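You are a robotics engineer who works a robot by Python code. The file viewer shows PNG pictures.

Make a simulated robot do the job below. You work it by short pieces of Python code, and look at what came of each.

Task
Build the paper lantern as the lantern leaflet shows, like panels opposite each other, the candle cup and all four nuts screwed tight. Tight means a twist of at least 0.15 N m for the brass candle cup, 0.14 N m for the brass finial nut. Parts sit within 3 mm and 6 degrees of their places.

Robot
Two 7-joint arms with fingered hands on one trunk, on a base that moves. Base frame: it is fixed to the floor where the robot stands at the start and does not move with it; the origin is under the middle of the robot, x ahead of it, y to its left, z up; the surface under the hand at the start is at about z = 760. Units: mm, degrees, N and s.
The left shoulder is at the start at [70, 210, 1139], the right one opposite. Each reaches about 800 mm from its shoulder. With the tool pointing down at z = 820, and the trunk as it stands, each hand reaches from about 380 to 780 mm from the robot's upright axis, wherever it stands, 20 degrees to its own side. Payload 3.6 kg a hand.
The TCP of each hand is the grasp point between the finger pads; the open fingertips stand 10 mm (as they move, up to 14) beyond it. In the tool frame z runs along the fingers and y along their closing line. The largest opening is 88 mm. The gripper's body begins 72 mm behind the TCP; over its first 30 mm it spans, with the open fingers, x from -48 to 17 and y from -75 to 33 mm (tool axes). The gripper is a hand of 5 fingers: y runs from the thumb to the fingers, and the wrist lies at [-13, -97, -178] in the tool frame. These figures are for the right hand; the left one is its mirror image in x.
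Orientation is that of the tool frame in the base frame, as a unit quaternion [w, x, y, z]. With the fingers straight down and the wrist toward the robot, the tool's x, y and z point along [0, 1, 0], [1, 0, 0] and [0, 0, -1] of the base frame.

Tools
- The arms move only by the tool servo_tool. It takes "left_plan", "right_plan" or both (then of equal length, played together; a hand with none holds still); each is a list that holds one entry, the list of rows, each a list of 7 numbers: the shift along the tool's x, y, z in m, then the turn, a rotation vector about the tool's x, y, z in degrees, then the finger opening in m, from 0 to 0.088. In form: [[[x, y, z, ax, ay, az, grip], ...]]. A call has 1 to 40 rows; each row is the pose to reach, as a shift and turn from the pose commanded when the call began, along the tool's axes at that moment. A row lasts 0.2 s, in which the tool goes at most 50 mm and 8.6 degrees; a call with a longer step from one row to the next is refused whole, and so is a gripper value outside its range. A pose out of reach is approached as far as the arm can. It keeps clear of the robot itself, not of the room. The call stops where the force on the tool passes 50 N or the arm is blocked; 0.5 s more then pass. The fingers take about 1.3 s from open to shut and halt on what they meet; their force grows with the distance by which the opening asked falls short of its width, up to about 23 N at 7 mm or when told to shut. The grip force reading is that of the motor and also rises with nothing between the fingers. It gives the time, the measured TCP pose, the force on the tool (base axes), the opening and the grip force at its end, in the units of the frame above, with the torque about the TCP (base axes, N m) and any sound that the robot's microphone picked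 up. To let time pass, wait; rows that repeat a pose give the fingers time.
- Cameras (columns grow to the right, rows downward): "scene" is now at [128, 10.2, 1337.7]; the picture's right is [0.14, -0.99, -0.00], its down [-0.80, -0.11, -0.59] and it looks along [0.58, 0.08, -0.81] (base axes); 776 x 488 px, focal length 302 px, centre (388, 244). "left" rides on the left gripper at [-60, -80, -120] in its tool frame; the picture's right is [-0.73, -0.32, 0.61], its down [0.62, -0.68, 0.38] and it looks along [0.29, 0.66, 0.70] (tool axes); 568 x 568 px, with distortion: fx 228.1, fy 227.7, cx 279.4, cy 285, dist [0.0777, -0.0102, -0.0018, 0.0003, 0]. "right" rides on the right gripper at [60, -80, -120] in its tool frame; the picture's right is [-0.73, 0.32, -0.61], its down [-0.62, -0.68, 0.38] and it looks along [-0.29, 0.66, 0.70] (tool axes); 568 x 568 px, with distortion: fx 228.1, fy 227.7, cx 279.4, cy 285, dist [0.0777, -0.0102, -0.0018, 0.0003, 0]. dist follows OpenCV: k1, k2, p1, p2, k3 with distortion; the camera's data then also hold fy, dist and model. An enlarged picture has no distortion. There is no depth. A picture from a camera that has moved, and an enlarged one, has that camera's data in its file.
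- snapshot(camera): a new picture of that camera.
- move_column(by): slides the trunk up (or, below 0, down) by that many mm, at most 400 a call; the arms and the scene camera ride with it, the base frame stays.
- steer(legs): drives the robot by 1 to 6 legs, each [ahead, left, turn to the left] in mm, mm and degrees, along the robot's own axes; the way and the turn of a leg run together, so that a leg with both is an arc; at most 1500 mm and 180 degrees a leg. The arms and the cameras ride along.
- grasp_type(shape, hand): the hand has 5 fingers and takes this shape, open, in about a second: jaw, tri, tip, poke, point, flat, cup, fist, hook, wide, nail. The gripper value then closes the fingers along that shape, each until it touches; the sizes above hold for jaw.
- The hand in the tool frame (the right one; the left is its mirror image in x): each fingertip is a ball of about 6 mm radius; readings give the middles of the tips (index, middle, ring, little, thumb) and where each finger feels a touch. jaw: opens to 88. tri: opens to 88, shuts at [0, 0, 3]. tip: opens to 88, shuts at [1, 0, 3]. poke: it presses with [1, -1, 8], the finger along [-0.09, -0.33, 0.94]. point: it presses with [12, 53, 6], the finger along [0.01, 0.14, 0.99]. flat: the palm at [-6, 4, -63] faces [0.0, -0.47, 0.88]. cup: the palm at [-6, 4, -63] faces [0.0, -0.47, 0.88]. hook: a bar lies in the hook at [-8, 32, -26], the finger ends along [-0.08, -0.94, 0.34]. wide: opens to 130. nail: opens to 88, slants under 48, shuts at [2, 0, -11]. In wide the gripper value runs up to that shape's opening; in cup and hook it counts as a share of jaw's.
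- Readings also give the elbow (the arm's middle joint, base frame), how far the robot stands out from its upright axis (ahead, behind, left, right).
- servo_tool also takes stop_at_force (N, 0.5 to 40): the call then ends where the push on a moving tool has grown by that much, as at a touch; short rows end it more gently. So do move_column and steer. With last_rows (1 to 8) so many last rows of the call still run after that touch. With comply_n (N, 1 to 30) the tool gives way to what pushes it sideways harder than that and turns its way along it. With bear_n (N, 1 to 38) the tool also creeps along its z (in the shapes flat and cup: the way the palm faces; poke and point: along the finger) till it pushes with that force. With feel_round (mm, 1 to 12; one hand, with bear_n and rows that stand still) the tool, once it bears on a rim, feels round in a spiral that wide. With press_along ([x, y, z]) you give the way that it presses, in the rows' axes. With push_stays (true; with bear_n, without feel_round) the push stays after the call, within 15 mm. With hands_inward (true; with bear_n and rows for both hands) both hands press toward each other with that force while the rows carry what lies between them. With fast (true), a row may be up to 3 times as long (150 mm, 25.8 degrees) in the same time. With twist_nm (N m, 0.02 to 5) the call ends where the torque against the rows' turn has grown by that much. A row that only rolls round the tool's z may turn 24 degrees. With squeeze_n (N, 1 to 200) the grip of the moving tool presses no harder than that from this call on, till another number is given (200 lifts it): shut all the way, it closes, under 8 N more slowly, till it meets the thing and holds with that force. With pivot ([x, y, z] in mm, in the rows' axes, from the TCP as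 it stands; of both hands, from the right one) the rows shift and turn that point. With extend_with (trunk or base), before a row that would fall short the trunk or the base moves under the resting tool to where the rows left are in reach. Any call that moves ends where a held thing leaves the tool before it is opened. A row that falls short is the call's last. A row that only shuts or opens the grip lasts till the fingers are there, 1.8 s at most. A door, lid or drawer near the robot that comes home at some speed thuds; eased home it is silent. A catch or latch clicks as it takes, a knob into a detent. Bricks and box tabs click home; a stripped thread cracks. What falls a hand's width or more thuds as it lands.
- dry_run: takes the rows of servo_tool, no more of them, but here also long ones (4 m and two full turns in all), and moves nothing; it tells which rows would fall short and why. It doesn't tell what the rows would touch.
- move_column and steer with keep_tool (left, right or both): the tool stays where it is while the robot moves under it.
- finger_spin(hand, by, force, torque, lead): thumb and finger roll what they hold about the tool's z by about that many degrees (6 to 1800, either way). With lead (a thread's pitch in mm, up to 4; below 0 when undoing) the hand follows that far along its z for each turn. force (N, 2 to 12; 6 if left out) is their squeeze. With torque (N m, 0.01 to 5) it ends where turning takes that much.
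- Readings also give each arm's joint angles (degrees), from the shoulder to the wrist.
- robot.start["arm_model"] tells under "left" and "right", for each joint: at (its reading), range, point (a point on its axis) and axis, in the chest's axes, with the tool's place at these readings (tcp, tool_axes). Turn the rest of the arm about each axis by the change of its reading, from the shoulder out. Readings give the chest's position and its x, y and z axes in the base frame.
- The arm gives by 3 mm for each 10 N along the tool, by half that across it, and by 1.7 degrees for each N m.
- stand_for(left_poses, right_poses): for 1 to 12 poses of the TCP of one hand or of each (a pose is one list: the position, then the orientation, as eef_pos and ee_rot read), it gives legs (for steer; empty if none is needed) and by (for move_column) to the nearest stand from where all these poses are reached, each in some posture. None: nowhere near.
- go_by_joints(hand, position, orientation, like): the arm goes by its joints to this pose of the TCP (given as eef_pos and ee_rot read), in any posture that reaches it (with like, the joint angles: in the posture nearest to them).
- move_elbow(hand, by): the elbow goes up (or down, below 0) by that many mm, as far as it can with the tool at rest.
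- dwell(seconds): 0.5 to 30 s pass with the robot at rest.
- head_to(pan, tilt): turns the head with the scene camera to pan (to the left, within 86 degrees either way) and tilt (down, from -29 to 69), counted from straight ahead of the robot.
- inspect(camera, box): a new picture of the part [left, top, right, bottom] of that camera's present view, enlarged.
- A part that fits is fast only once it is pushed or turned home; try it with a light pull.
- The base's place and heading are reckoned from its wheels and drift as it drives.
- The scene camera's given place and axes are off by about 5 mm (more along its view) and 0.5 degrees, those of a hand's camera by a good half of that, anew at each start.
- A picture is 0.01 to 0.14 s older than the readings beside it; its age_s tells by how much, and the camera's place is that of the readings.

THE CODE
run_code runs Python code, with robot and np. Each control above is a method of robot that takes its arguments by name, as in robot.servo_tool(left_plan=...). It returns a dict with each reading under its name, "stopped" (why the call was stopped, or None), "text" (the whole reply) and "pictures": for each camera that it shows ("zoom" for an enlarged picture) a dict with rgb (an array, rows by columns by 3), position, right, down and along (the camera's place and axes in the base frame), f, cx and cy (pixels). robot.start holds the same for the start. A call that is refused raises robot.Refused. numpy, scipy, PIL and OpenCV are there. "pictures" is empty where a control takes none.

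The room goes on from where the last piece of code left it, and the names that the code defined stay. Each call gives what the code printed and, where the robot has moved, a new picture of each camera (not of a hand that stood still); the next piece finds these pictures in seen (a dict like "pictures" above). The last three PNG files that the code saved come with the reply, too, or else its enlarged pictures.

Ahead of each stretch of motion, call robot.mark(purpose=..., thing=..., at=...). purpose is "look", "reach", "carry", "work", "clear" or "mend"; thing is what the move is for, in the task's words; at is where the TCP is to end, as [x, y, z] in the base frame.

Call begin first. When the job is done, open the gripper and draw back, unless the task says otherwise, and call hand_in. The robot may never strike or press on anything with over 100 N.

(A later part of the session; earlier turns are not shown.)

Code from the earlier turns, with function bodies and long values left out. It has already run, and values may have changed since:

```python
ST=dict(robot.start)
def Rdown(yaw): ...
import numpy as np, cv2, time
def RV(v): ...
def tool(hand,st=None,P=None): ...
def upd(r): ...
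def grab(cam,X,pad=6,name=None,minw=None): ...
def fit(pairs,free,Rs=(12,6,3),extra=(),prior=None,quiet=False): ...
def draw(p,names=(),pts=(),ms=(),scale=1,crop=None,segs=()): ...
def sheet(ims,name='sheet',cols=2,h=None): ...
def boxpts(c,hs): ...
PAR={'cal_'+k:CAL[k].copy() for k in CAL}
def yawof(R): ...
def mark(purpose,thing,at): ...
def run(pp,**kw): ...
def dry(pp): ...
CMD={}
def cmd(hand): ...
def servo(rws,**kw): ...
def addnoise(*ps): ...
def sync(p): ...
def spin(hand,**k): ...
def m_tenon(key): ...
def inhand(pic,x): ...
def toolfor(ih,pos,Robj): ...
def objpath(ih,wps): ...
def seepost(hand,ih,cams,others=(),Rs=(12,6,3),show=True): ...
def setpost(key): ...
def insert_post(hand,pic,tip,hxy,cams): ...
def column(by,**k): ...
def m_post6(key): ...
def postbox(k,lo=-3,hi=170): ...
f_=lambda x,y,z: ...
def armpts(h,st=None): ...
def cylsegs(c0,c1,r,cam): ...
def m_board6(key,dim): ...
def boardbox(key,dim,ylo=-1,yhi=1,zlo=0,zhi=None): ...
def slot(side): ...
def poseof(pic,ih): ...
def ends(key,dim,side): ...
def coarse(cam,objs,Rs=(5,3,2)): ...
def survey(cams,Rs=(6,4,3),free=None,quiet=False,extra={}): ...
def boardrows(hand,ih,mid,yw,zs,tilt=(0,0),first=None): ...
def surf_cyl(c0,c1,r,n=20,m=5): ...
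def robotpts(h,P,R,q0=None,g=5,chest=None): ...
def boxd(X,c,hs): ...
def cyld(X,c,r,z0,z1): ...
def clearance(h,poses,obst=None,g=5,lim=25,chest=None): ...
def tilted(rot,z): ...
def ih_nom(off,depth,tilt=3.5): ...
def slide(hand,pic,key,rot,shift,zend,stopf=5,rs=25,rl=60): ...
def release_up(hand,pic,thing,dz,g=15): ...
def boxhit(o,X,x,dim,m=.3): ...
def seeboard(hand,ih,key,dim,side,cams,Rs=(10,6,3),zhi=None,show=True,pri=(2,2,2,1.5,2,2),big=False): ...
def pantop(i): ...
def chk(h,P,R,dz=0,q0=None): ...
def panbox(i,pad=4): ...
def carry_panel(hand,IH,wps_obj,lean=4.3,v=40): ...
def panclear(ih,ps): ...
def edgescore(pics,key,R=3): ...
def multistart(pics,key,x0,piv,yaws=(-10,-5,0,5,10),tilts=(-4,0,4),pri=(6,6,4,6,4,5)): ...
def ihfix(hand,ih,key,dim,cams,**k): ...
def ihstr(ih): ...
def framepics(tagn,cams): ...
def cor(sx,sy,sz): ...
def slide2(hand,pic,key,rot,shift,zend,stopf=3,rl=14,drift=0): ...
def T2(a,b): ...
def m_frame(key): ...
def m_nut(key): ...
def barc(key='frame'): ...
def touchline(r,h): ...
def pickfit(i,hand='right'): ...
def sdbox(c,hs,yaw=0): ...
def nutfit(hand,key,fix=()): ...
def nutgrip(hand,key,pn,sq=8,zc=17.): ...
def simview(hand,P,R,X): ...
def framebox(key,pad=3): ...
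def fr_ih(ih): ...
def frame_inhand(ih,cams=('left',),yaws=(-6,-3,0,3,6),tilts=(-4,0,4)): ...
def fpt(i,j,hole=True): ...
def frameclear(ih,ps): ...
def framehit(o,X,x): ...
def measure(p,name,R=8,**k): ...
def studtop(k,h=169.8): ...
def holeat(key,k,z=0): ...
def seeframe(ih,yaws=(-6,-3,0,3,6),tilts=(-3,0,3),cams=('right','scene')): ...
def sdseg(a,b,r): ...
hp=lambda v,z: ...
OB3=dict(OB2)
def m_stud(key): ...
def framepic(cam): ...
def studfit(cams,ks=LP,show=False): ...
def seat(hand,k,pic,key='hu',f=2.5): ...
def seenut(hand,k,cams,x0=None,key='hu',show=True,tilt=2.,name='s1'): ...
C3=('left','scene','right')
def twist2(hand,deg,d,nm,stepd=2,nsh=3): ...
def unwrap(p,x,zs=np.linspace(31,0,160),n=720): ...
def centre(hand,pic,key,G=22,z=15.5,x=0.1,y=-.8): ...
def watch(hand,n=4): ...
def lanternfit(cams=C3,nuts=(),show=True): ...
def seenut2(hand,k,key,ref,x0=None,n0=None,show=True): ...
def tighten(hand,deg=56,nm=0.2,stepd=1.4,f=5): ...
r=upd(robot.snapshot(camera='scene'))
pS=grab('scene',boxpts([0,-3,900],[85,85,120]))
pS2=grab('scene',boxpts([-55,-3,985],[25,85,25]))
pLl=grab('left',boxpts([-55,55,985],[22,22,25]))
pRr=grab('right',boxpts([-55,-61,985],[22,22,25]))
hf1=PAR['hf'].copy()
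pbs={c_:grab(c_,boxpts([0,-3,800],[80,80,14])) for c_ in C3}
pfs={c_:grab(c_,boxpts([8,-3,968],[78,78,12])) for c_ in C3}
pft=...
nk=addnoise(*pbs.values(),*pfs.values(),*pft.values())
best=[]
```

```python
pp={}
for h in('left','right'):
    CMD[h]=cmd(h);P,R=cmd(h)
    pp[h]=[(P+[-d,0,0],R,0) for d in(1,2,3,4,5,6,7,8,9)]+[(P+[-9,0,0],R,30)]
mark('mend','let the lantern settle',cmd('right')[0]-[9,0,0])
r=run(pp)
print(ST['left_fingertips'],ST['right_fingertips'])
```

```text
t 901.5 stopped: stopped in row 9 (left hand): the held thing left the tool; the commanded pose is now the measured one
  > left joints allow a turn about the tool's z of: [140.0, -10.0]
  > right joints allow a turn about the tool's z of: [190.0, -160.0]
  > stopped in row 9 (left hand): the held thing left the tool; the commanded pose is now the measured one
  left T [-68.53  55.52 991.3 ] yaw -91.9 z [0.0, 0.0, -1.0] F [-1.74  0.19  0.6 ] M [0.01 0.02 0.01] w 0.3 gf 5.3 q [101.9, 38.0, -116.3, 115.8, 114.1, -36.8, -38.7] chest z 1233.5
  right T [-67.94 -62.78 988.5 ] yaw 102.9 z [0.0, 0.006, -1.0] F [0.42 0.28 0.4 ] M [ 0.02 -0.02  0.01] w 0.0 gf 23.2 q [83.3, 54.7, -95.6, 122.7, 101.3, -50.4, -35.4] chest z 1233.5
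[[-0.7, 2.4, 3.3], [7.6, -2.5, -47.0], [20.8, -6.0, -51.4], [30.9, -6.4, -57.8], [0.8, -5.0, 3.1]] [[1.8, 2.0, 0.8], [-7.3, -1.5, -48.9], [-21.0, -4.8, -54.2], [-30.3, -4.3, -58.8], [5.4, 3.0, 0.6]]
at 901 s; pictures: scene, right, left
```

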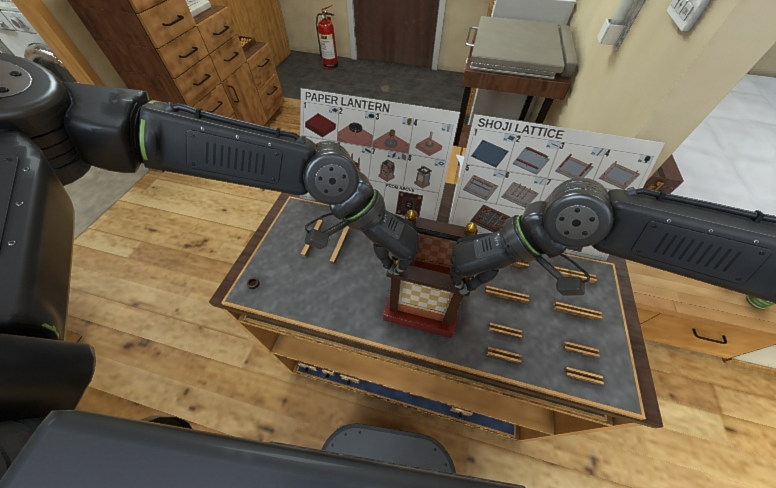

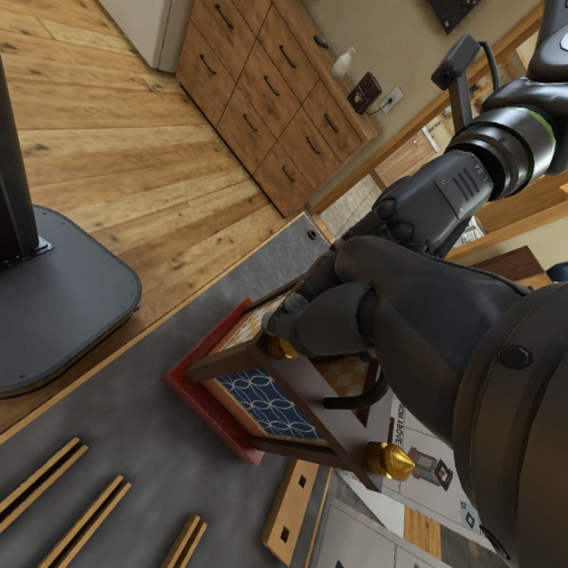

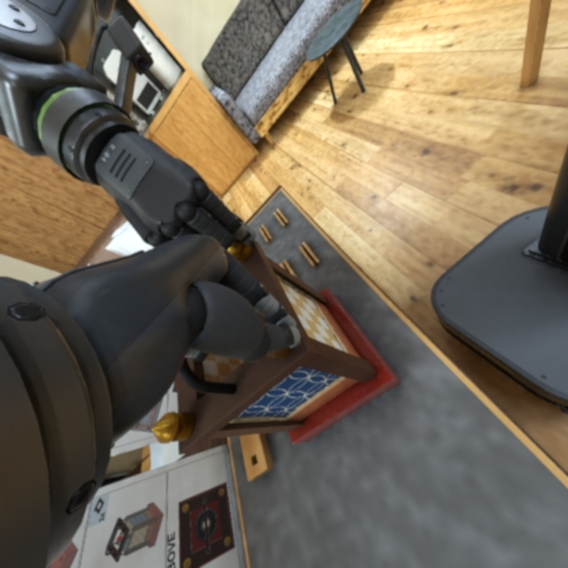

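```python
pp={}
for h in('left','right'):
    CMD[h]=tool(h);P,R=cmd(h);pp[h]=[(P,R,30)]
r=run(pp)
print(ST['left_fingertips'],ST['right_fingertips'])
def relocate(cams=C3,starts=((0,0,0),(3,1,1),(6,2,2))):
    pbs={c_:grab(c_,boxpts([0,-3,800],[80,80,14])) for c_ in cams}
    pfs={c_:grab(c_,boxpts([2,-3,968],[78,78,12])) for c_ in cams}
    nk=addnoise(*pbs.values(),*pfs.values());pr={a:(np.zeros(6),[1.5,1.5,1.5,.12,.12,.12]) for a in nk}
    fit([(pbs[c_],'base') for c_ in cams],{a:None for a in nk},Rs=(10,6,3),prior=pr)
    best=[];n0={a:PAR[a].copy() for a in nk}
    for du,dz,tv in starts:
        PAR['hf']=hf1+[du,0,dz,0,0,tv];fit([(pfs[c_],'hf') for c_ in cams],{'hf':None},Rs=(14,7,3),quiet=True,prior={'hf':(PAR['hf'].copy(),[5,4,4,2,2,3])})
        best.append((edgescore(list(pfs.values()),'hf'),PAR['hf'].copy()))
    best.sort(key=lambda t:-t[0]);print([(round(b[0]),b[1].round(1).tolist()) for b in best]);PAR['hf']=best[0][1]
    fr={a:None for a in nk};fr['hf']=None;pr['hf']=(PAR['hf'].copy(),[3,3,3,2,2,2])
    fit([(pbs[c_],'base') for c_ in cams]+[(pfs[c_],'hf') for c_ in cams],fr,Rs=(5,3),prior=pr)
    return pbs,pfs
pbs,pfs=relocate()
pS2=grab('scene',boxpts([-55,-3,985],[25,85,25]))
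sheet([draw(pfs[c_],['hf']) for c_ in C3]+[draw(pbs[c_],['base']) for c_ in C3],'s1',cols=3,h=440)
sheet([draw(pS2,[])],'s2',cols=1,h=500)
```

```text
t 902.7 stopped: None
  > left_mean force: [-0.35, -0.08, -0.49]
  > right_mean force: [-0.17, 0.05, -0.13]
  > left joints allow a turn about the tool's z of: [140.0, -10.0]
  > right joints allow a turn about the tool's z of: [190.0, -160.0]
  left T [-68.02  55.76 990.9 ] yaw -91.9 z [0.0, 0.0, -1.0] F [-0.98 -0.08 -0.7 ] M [-0.01 -0.02  0.  ] w 28.8 gf 0.0 q [101.8, 38.0, -116.2, 115.7, 114.1, -36.8, -38.8] chest z 1233.6
  right T [-67.21 -61.02 987.4 ] yaw 103.0 z [0.0, 0.008, -1.0] F [-0.5   0.39 -0.5 ] M [0.   0.03 0.  ] w 31.2 gf 0.1 q [83.3, 54.6, -95.6, 122.7, 101.2, -50.3, -35.3] chest z 1233.6
   read-cmd [ 0.51  0.24 -0.4   0.    0.    0.  ]
   read-cmd [ 0.73  1.76 -1.1   0.11 -0.01  0.11]
[[0.0, 21.4, 3.2], [6.6, -3.2, -39.8], [21.1, -6.4, -47.9], [30.9, -7.1, -52.0], [0.0, -22.4, 3.5]] [[-0.2, 20.9, 3.2], [-7.0, -3.0, -40.2], [-20.9, -6.4, -46.8], [-29.2, -6.6, -52.4], [-0.6, -22.4, 2.5]]
fit med 0.25 px
  n_left_216 [ 1.08 -1.1  -3.07 -0.07 -0.02 -0.13] +- [0.69 0.6  0.57 0.1  0.1  0.08]
  n_scene_216 [ 0.05  0.28  1.46 -0.01 -0.04 -0.11] +- [1.04 1.02 0.83 0.09 0.09 0.08]
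  n_right_216 [ 0.33 -1.11 -2.29  0.04 -0.02 -0.1 ] +- [0.69 0.6  0.6  0.1  0.1  0.08]
[(280, [-0.9, -3.1, 959.4, -0.2, -0.5, 0.1]), (278, [-0.9, -3.1, 959.5, -0.2, -0.5, 0.1]), (127, [1.1, -2.8, 962.6, -0.3, 0.4, 2.7])]
fit med 0.23 px
  n_left_216 [ 1.38 -1.27 -2.99 -0.14 -0.06 -0.18] +- [0.44 0.51 0.48 0.08 0.08 0.06]
  n_scene_216 [-0.06 -0.36  1.34 -0.06 -0.03 -0.12] +- [0.87 0.82 0.59 0.07 0.08 0.07]
  n_right_216 [-0.3  -0.76 -1.65  0.06  0.03 -0.11] +- [0.44 0.5  0.45 0.08 0.08 0.07]
  hf [ -1.01  -2.95 959.46  -0.18  -0.33   0.23] +- [0.23 0.2  0.4  0.1  0.22 0.13]
at 903 s; pictures: scene, right, left, s1.png, s2.png
```

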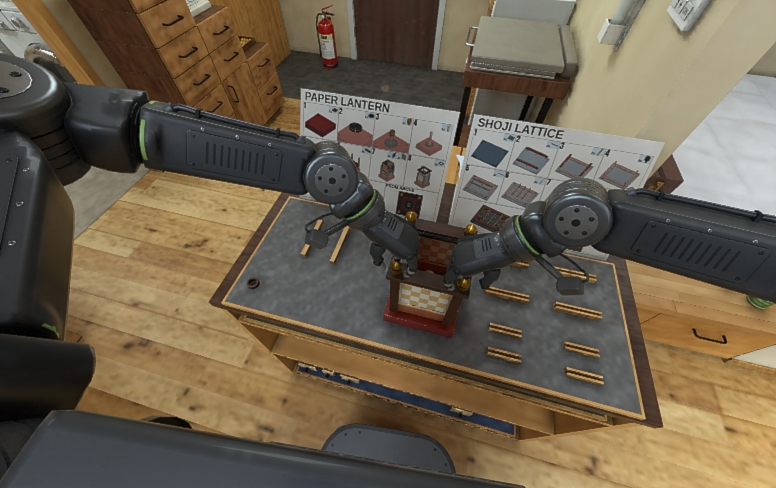

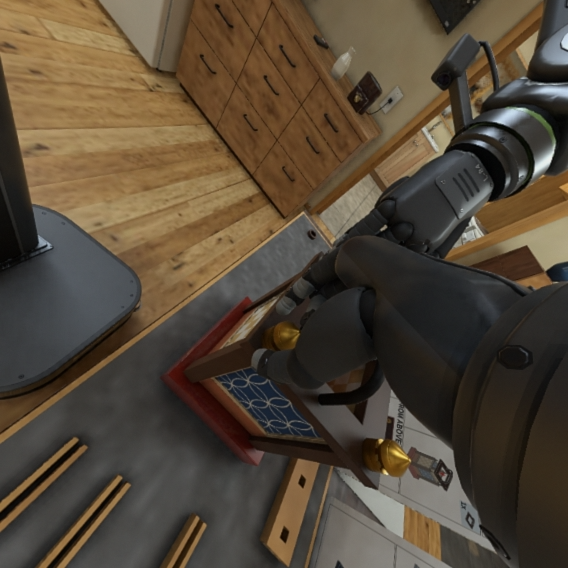

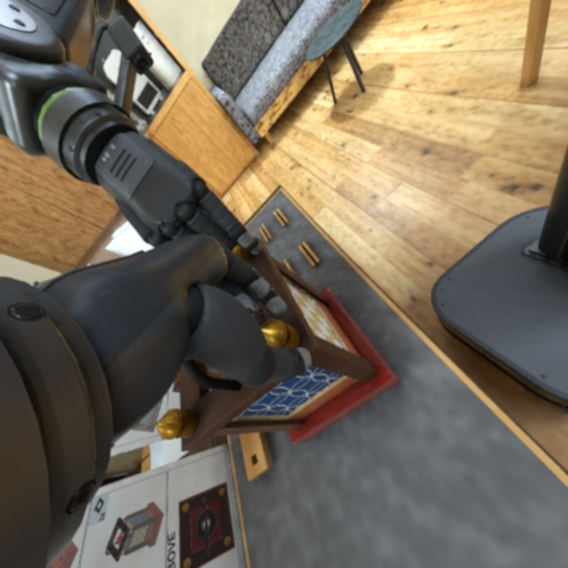

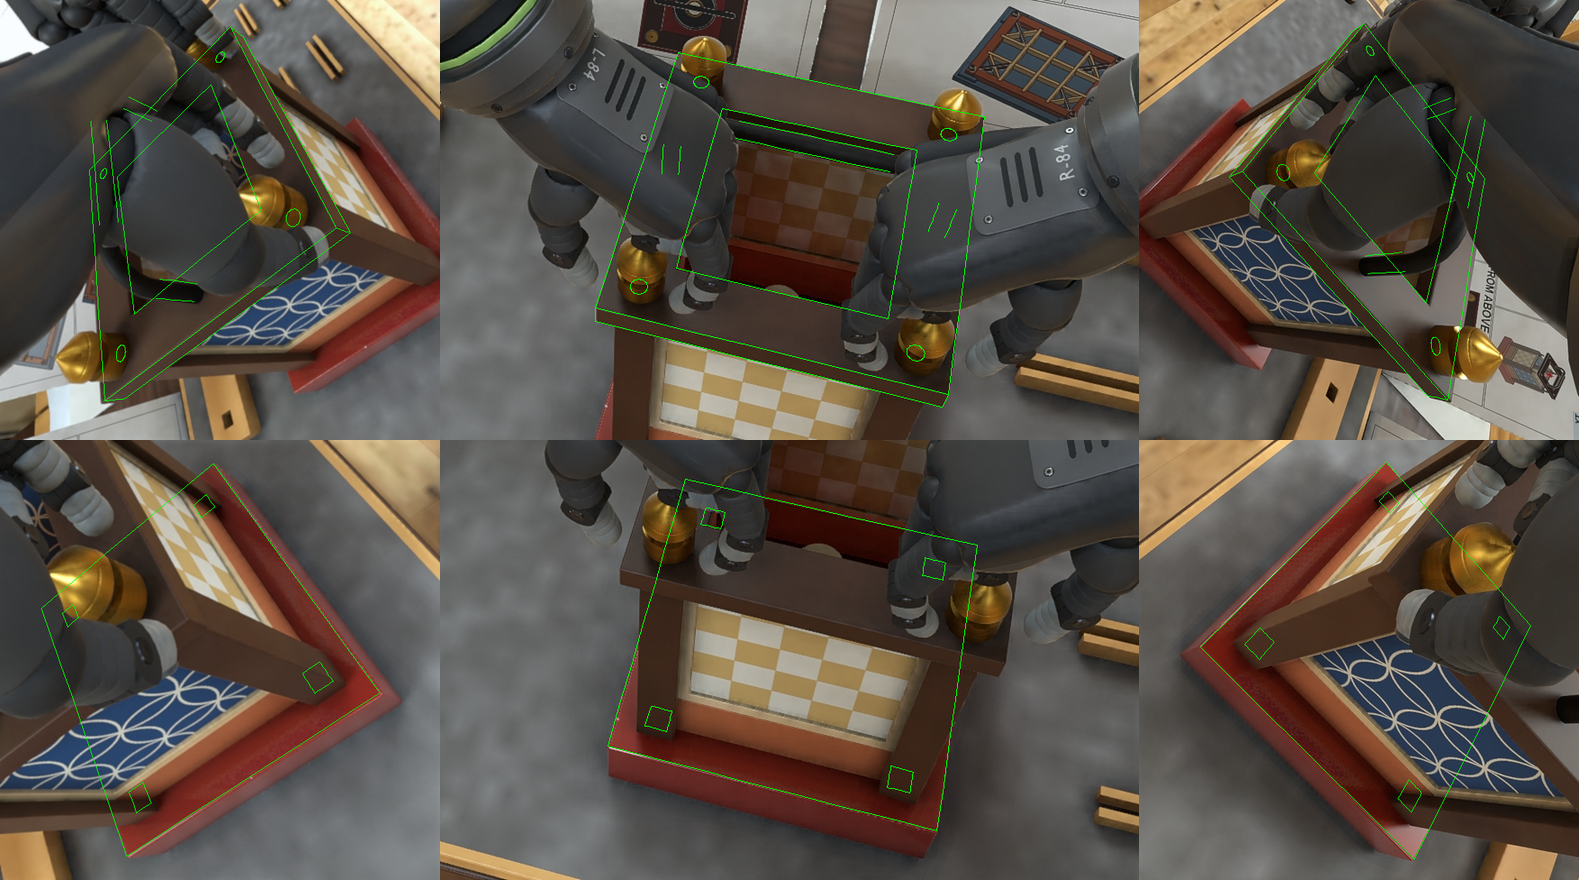

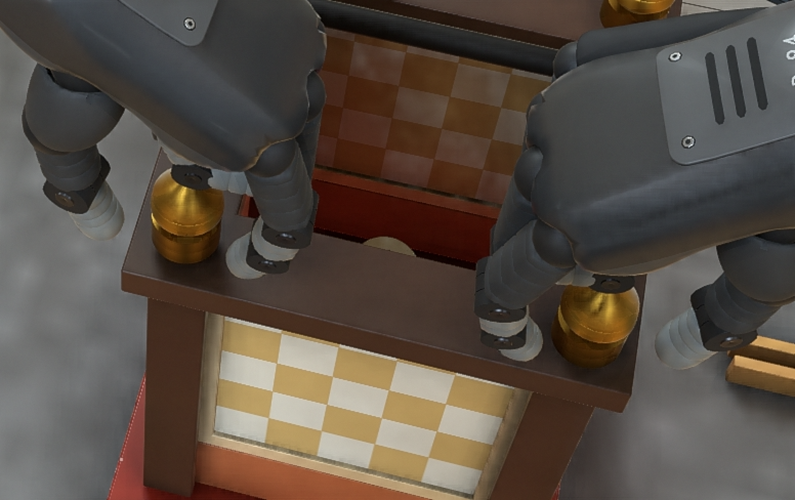

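```python
PAR['hf']=np.array([-1.1,-2.95,959.6,-.15,0.,.1])
pnL=seenut2('left','NL','hv','fFL',np.r_[-59.2,55.2,975.6,0,0],n0=[1.2,-1.2,-2.],show=False)
pnR=seenut2('right','NR','hu','fFR',np.r_[-59.6,-62.2,971.5,0,0],n0=[-.3,-.8,-1.],show=False)
sheet([draw(pnL[c_],['hv']) for c_ in pnL]+[draw(pnR[c_],['hu']) for c_ in pnR],'s1',cols=2,h=420)
```

```text
[(128, [1.7, -0.7, -1.3]), (117, [1.4, -0.3, -1.1]), (117, [1.1, -1.1, -1.5]), (117, [1.5, -0.4, -1.1]), (114, [1.7, -0.8, -0.6])]
nut [-59.69  55.03 975.21   0.52  -0.49] +- [0.09 0.13 0.19 0.37 0.45] tool [-68.7  55.6 991.3] in tool [ 9.1  0.3 16.1] nut-stud [-0.54 -0.04 -4.19] gap 4.18
[(192, [-0.5, 0.3, 0.7]), (191, [-0.7, 0.2, 0.5]), (166, [-0.2, -0.5, -0.6]), (150, [-0.6, -0.6, -2.0]), (149, [-0.6, -0.7, -1.6])]
nut [-59.27 -62.27 971.34  -0.9   -0.12] +- [0.07 0.11 0.14 0.38 0.47] tool [-68.2 -62.4 987. ] in tool [-8.7 -2.  15.6] nut-stud [ 0.69 -0.12 -8.06] gap 0.31
at 903 s; pictures: s1.png
```

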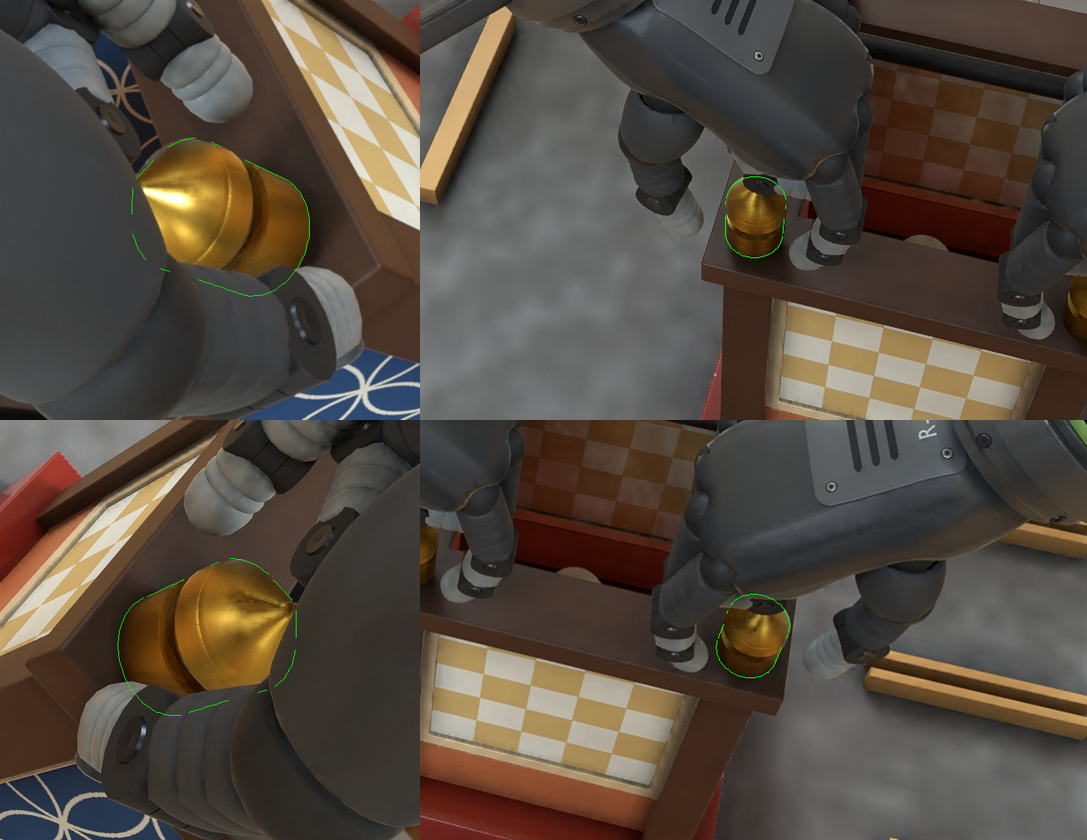

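```python
sync(pnL['left']);sync(pnR['right']);pp={}
for h,key,yw,x in(('left','hv',-92,-.4),('right','hu',118,.2)):
    P,R=cmd(h);Rg=Rdown(yw);g=PAR[key][:3]-Rg@np.array([x,-.9,15.6]);y0=yawof(R)
    pp[h]=[(P+(g-P)*a,Rdown(y0+(yw-y0)*a),G) for a,G in((.3,30),(.65,28),(.92,24),(1,24))]
mark('mend','near finial nuts',pp['right'][-1][0])
r=run(pp)
pnL=seenut2('left','NL','hv','fFL',n0=[1.2,-1.,-1.],show=False)
pnR=seenut2('right','NR','hu','fFR',n0=[-.3,0,.5],show=False)
print(ST['left_fingertips'],ST['right_fingertips'])
sheet([draw(pnL[c_],['hv']) for c_ in pnL]+[draw(pnR[c_],['hu']) for c_ in pnR],'s1',cols=2,h=420)
```

```text
visual-cmd [-0.2   0.06  0.02] [-0.06  0.06  0.27]
visual-cmd [-0.27  0.4  -1.52] [-0.06  0.12  0.08]
t 904.2 stopped: None
  > left joints allow a turn about the tool's z of: [130.0, -10.0]
  > right joints allow a turn about the tool's z of: [210.0, -140.0]
  left T [-58.53  53.78 988.8 ] yaw -91.9 z [-0.0, -0.002, -1.0] F [-0.07 -0.5   0.3 ] M [-0.02  0.02 -0.01] w 23.8 gf 0.1 q [100.9, 37.2, -115.2, 113.5, 115.1, -37.7, -40.2] chest z 1233.0
  right T [-58.89 -61.21 988.4 ] yaw 117.9 z [0.004, 0.004, -1.0] F [-0.43 -0.91 -0.2 ] M [-0.01  0.03 -0.01] w 21.0 gf 0.1 q [81.7, 50.1, -92.6, 115.1, 110.8, -59.4, -54.7] chest z 1233.0
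   read-cmd [ 0.79 -0.33 -2.01 -0.11  0.02  0.08]
   read-cmd [ 0.62  0.17  1.46  0.25 -0.21 -0.14]
[(137, [0.9, -0.6, -0.4]), (137, [0.9, -0.7, -0.4]), (137, [1.3, -0.1, -0.4]), (136, [0.9, -0.7, -0.4]), (129, [0.7, -0.6, -0.5])]
nut [-59.69  55.37 975.81   0.54   0.32] +- [0.08 0.12 0.16 0.52 0.41] tool [-59.1  53.7 990.3] in tool [-0.6 -1.6 14.5] nut-stud [-0.54  0.31 -3.59] gap 4.78
[(189, [-0.1, -2.1, 0.8]), (115, [0.5, -0.9, 1.1]), (99, [0.6, -0.7, 0.5]), (82, [1.4, 0.3, -1.1]), (64, [-1.6, -0.7, -0.5])]
nut [-59.2  -62.34 971.8   -1.51   0.16] +- [0.05 0.1  0.11 0.36 0.29] tool [-60.1 -61.1 987. ] in tool [-0.2 -1.6 15.2] nut-stud [ 0.76 -0.19 -7.6 ] gap 0.77
[[0.6, 18.2, 4.2], [6.6, -3.2, -39.8], [21.1, -6.4, -47.9], [30.9, -7.1, -52.0], [0.8, -19.1, 2.9]] [[-0.3, 19.3, 4.5], [-8.1, -3.0, -40.4], [-20.5, -5.8, -45.8], [-31.4, -7.3, -51.9], [-0.2, -20.5, 2.8]]
at 904 s; pictures: scene, right, left, s1.png
```

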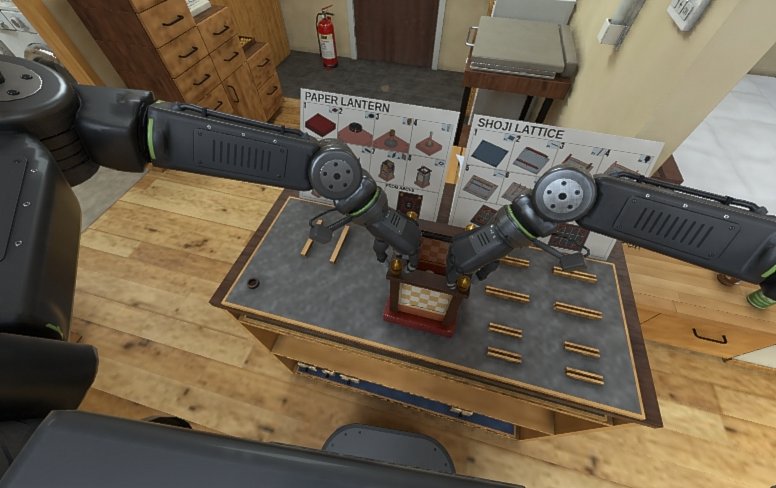

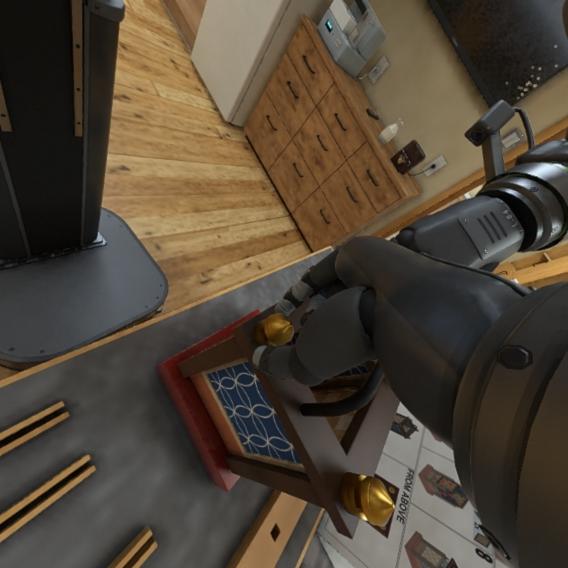

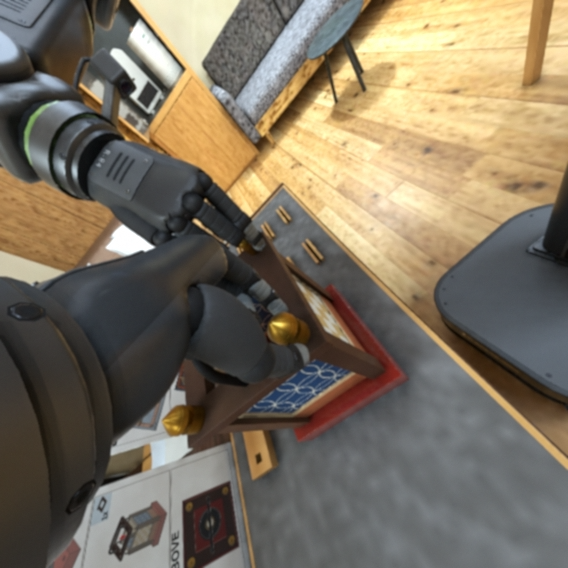

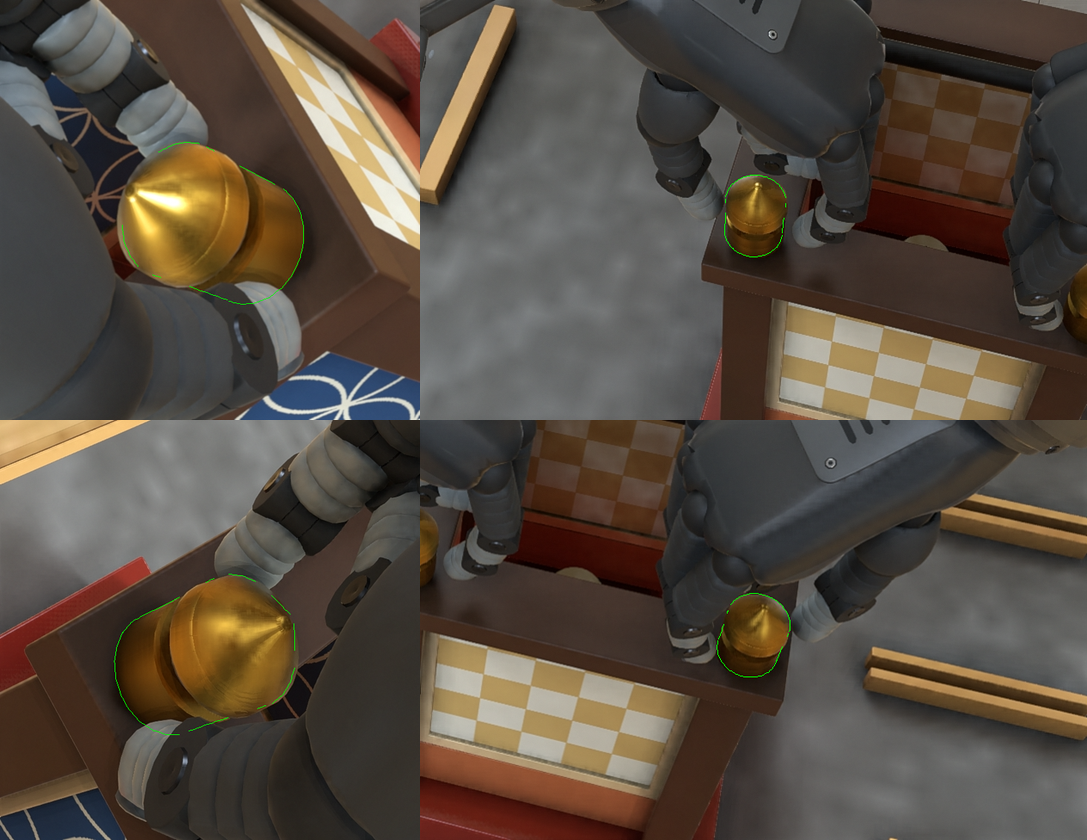

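```python
mark('work','near left finial nut',tool('left')[0]-[0,0,3])
r=spin('left',by=1200,lead=0.9,force=7,torque=0.05)
print([l for l in r['text'].split('\n') if any(w in l for w in('roll','stroke','stop','sound','heard'))])
pnL=seenut2('left','NL','hv','fFL',PAR['hv']-[0,0,3,0,0],n0=[1.,-.7,-.5])
```

```text
t 965.7 stopped: None
  > left_mean force: [-0.09, -0.31, 0.14]
  > right_mean force: [0.0, -0.17, 0.05]
  > fingers rolled: 1063.0
  > strokes: 30
  left T [-59.2   53.38 988.4 ] yaw -92.4 z [-0.002, 0.0, -1.0] F [-0.78  0.49 -0.9 ] M [-0.01  0.   -0.02] w 17.8 gf 0.0 q [100.4, 37.1, -115.1, 113.2, 115.2, -38.0, -40.9] chest z 1233.0
[[-7.5, 14.8, 4.2], [6.6, -1.3, -43.3], [21.0, -6.3, -47.5], [31.4, -7.1, -54.6], [6.7, -17.3, 3.4]]
['fingers rolled: 1063.0', 'strokes: 30']
[(141, [1.3, -1.1, -1.5]), (140, [0.9, -1.1, -0.9]), (139, [0.9, -1.1, -1.3]), (138, [0.7, -1.8, -1.4]), (132, [0.8, -1.7, -2.1])]
nut [-58.92  55.29 971.76   1.54   0.56] +- [0.08 0.11 0.18 0.39 0.36] tool [-59.4  54.  988.3] in tool [ 0.5 -1.3 16.6] nut-stud [ 0.23  0.23 -7.64] gap 0.72
at 966 s; pictures: scene, right, left, s1.png
```

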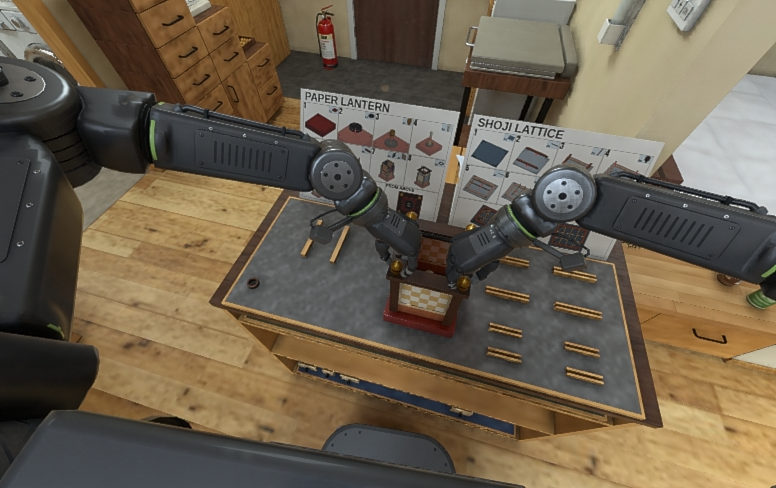

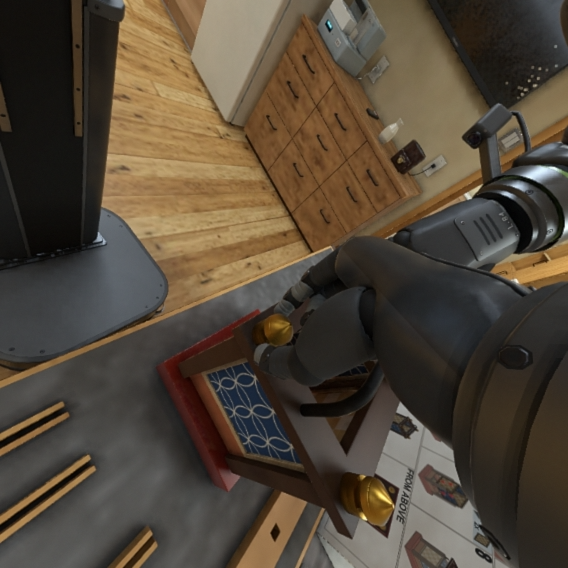

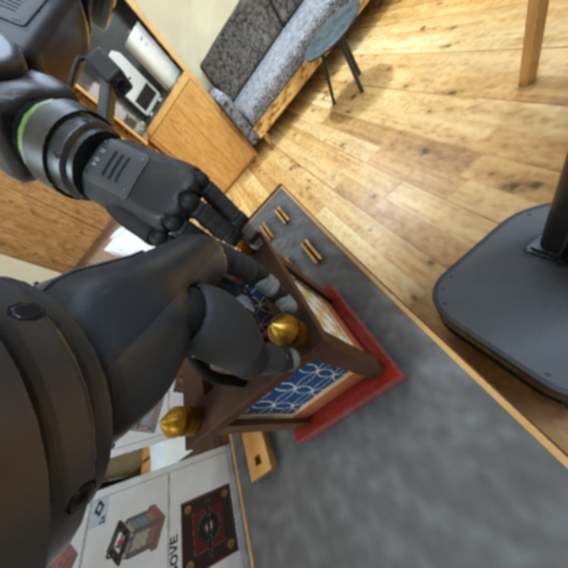

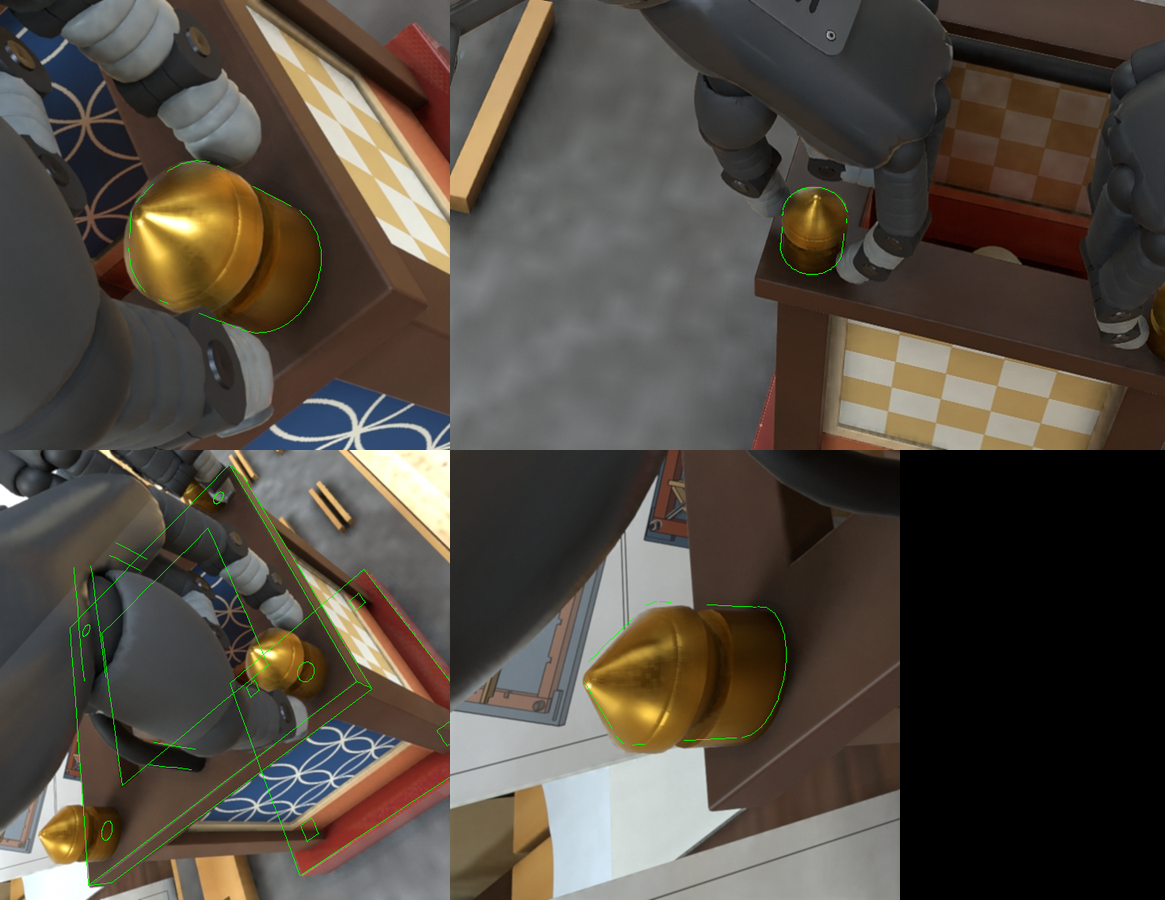

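```python
r=spin('left',by=260,lead=1.0,force=12,torque=0.10)
print([l for l in r['text'].split('\n') if any(w in l for w in('roll','stroke','stop','sound','heard'))])
pnL=seenut2('left','NL','hv','fFL',PAR['hv']-[0,0,.3,0,0],n0=[1.,-1,-1])
```

```text
t 997.8 stopped: None
  > left_mean force: [-0.41, -1.59, -0.54]
  > right_mean force: [-0.5, 0.3, 0.02]
  > fingers rolled: 260.0
  > strokes: 7
  left T [-60.49  50.66 989.5 ] yaw 164.0 z [-0.002, -0.001, -1.0] F [ 0.38 -0.13  0.2 ] M [-0.   -0.01  0.03] w 20.4 gf 0.1 q [115.1, -3.7, -137.7, 84.9, 152.0, -80.7, -151.0] chest z 1232.5
[[-0.1, 15.8, 2.5], [7.5, -3.2, -39.7], [21.7, -6.9, -47.7], [30.0, -7.7, -51.9], [-0.5, -17.7, 3.4]]
['fingers rolled: 260.0', 'strokes: 7']
[(224, [1.8, -0.5, -0.8]), (224, [1.7, -0.5, -0.9]), (219, [1.4, -0.4, -0.9]), (187, [0.9, -0.6, -1.4]), (147, [0.9, 0.5, -0.3])]
nut [-56.49  56.05 974.59  -0.36   0.35] +- [0.19 0.06 0.39 0.43 0.88] tool [-61.4  50.7 989.2] in tool [-6.6 -3.3 14.6] nut-stud [ 2.66  0.99 -4.81] gap 3.56
at 998 s; pictures: scene, left, s1.png
```

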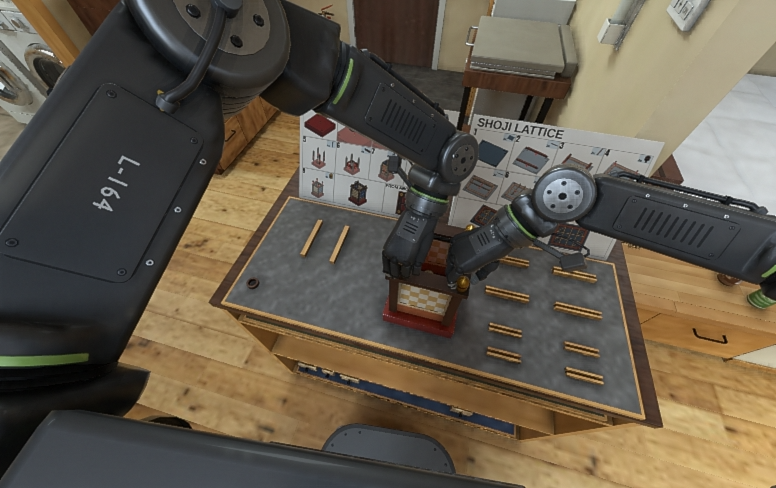

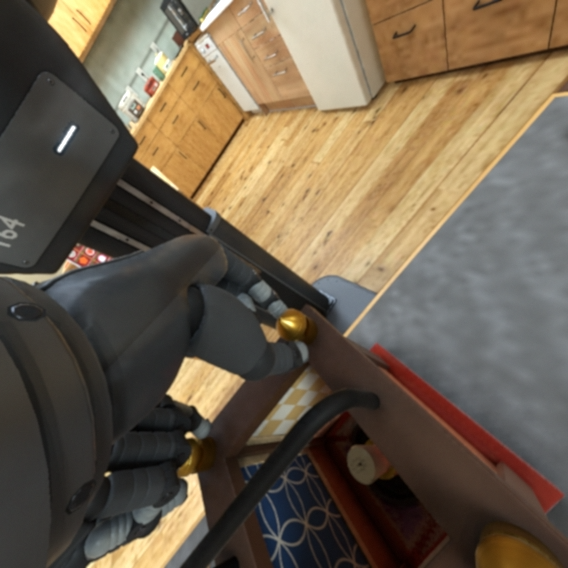

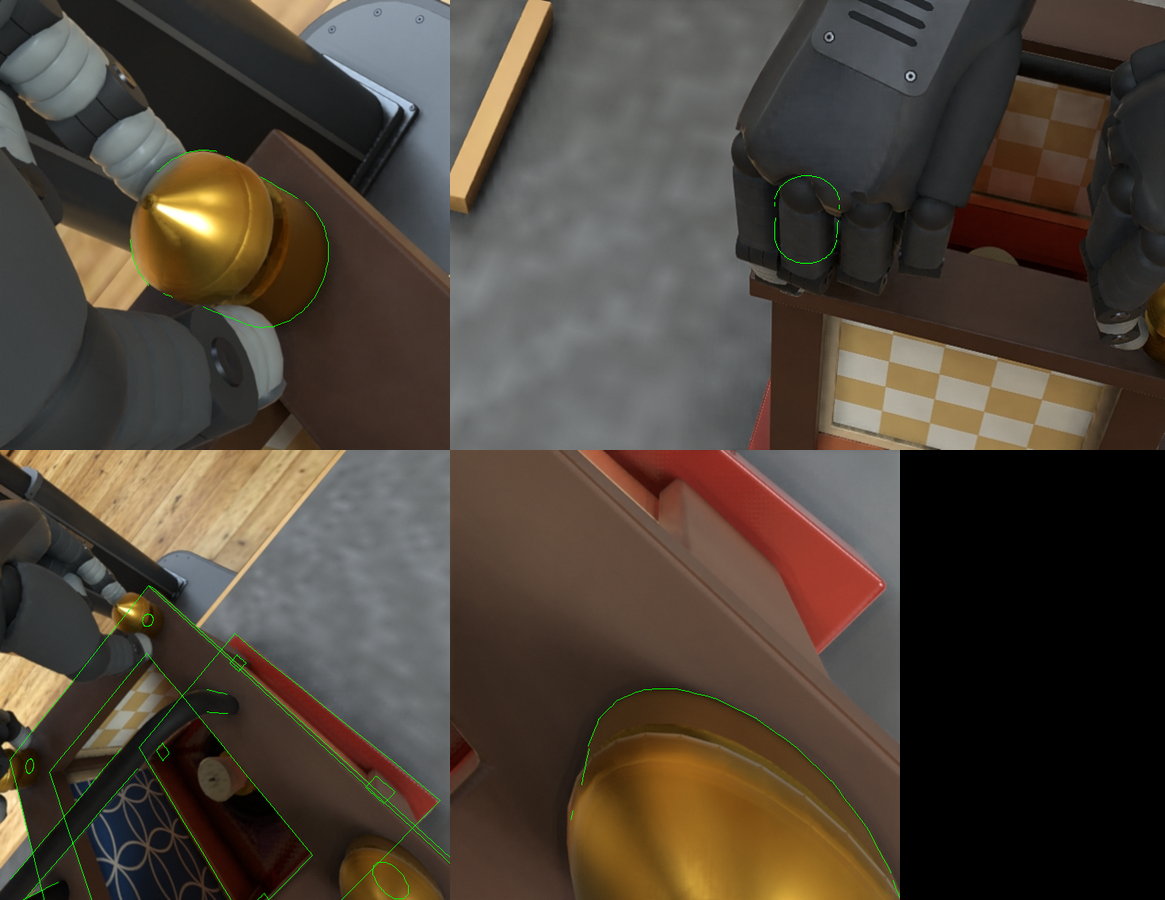

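```python
PAR['hv']=np.array([-59.1,55.2,971.3,0,0])
fit([(pnL['left'],'hv')],{'hv':[0,1,2]},Rs=(12,6,3),prior={'hv':(PAR['hv'].copy(),[.3,.3,3,1,1])})
sync(pnL['left']);P,R=cmd('left');y0=yawof(R)-360;print(y0)
Rg=Rdown(-88);g=np.array([-59.2,55.2,971.3])-Rg@np.array([-.3,-.9,15.8])
n=14;ps=[(P+(g-P)*min(1,k/3),Rdown(y0+(-88-y0)*k/n),32 if k<n-1 else 26) for k in range(1,n+1)]
d_=dry({'left':ps});clearance('left',[(p[0],p[1]) for p in ps],OB3,g=32,lim=20)
```

```text
fit med 0.40 px
  hv [-58.84  55.45 970.74   0.     0.  ] +- [0.16 0.06 0.23 0.   0.  ]
visual-cmd [-0.9   0.02 -0.26] [-0.18  0.4  -0.  ]
-195.96876486984218
dry: every row is in reach
left fingertips at the last pose, as now bent (base frame): [[387.0, 15.0, 984.0], [386.0, 35.0, 1027.0], [398.0, 43.0, 1034.0], [406.0, 47.0, 1039.0], [374.0, 45.0, 984.0]]
ik [ 122.   23. -143.  114.  164.  -18.  -76.] 0.0 {'fingers-bar': 6, 'thumb-bar': 7, 'thumb-legL': 7, 'thumb-frame': 9, 'fingers-frame': 10, 'thumb-NL': 16, 'fingers-NL': 16}
at 998 s; pictures: scene
```

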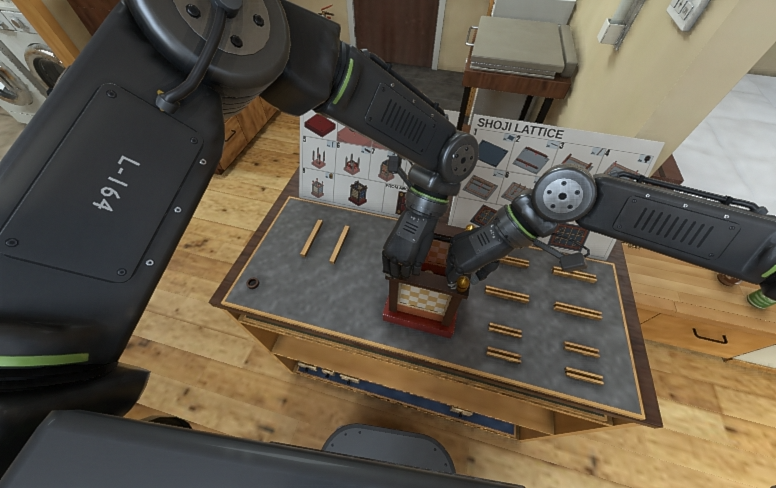

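```python
Rg=Rdown(-100);g=np.array([-59.2,55.2,971.3])-Rg@np.array([-.3,-.9,15.8])
n=12;ps=[(P+(g-P)*min(1,k/3),Rdown(y0+(-100-y0)*k/n),28 if k<n else 24) for k in range(1,n+1)]
mark('mend','near left finial nut',g)
r=run({'left':ps})
pnL=seenut2('left','NL','hv','fFL',np.r_[-59.2,55.2,971.3,0,0],n0=[1.,-1,-1]);print(ST['left_fingertips'])
```

```text
t 1000.9 stopped: None
  > left joints allow a turn about the tool's z of: [130.0, -20.0]
  left T [-60.03  54.95 987.5 ] yaw -99.7 z [0.007, 0.004, -1.0] F [ 0.12 -0.26  0.1 ] M [-0.01  0.03 -0.03] w 24.0 gf 0.1 q [106.5, 32.8, -123.2, 110.6, 129.8, -36.1, -58.1] chest z 1235.0
   read-cmd [-0.97  0.69  0.4   0.24 -0.42  0.34]
[(164, [-0.1, -1.3, 0.3]), (163, [-0.2, -1.2, 1.1]), (163, [-0.2, -1.2, 0.9]), (150, [0.1, -1.3, -0.4]), (138, [0.5, -0.8, 0.3])]
nut [-58.91  55.03 971.75  -0.91  -1.11] +- [0.06 0.11 0.15 0.51 0.34] tool [-59.4  54.1 988. ] in tool [ 0.2 -0.9 16.3] nut-stud [ 0.24 -0.03 -7.65] gap 0.72
[[-0.1, 18.3, 3.6], [7.5, -3.2, -39.7], [21.7, -6.9, -47.7], [30.0, -7.7, -51.9], [-0.7, -19.6, 2.2]]
at 1001 s; pictures: scene, left, s1.png
```

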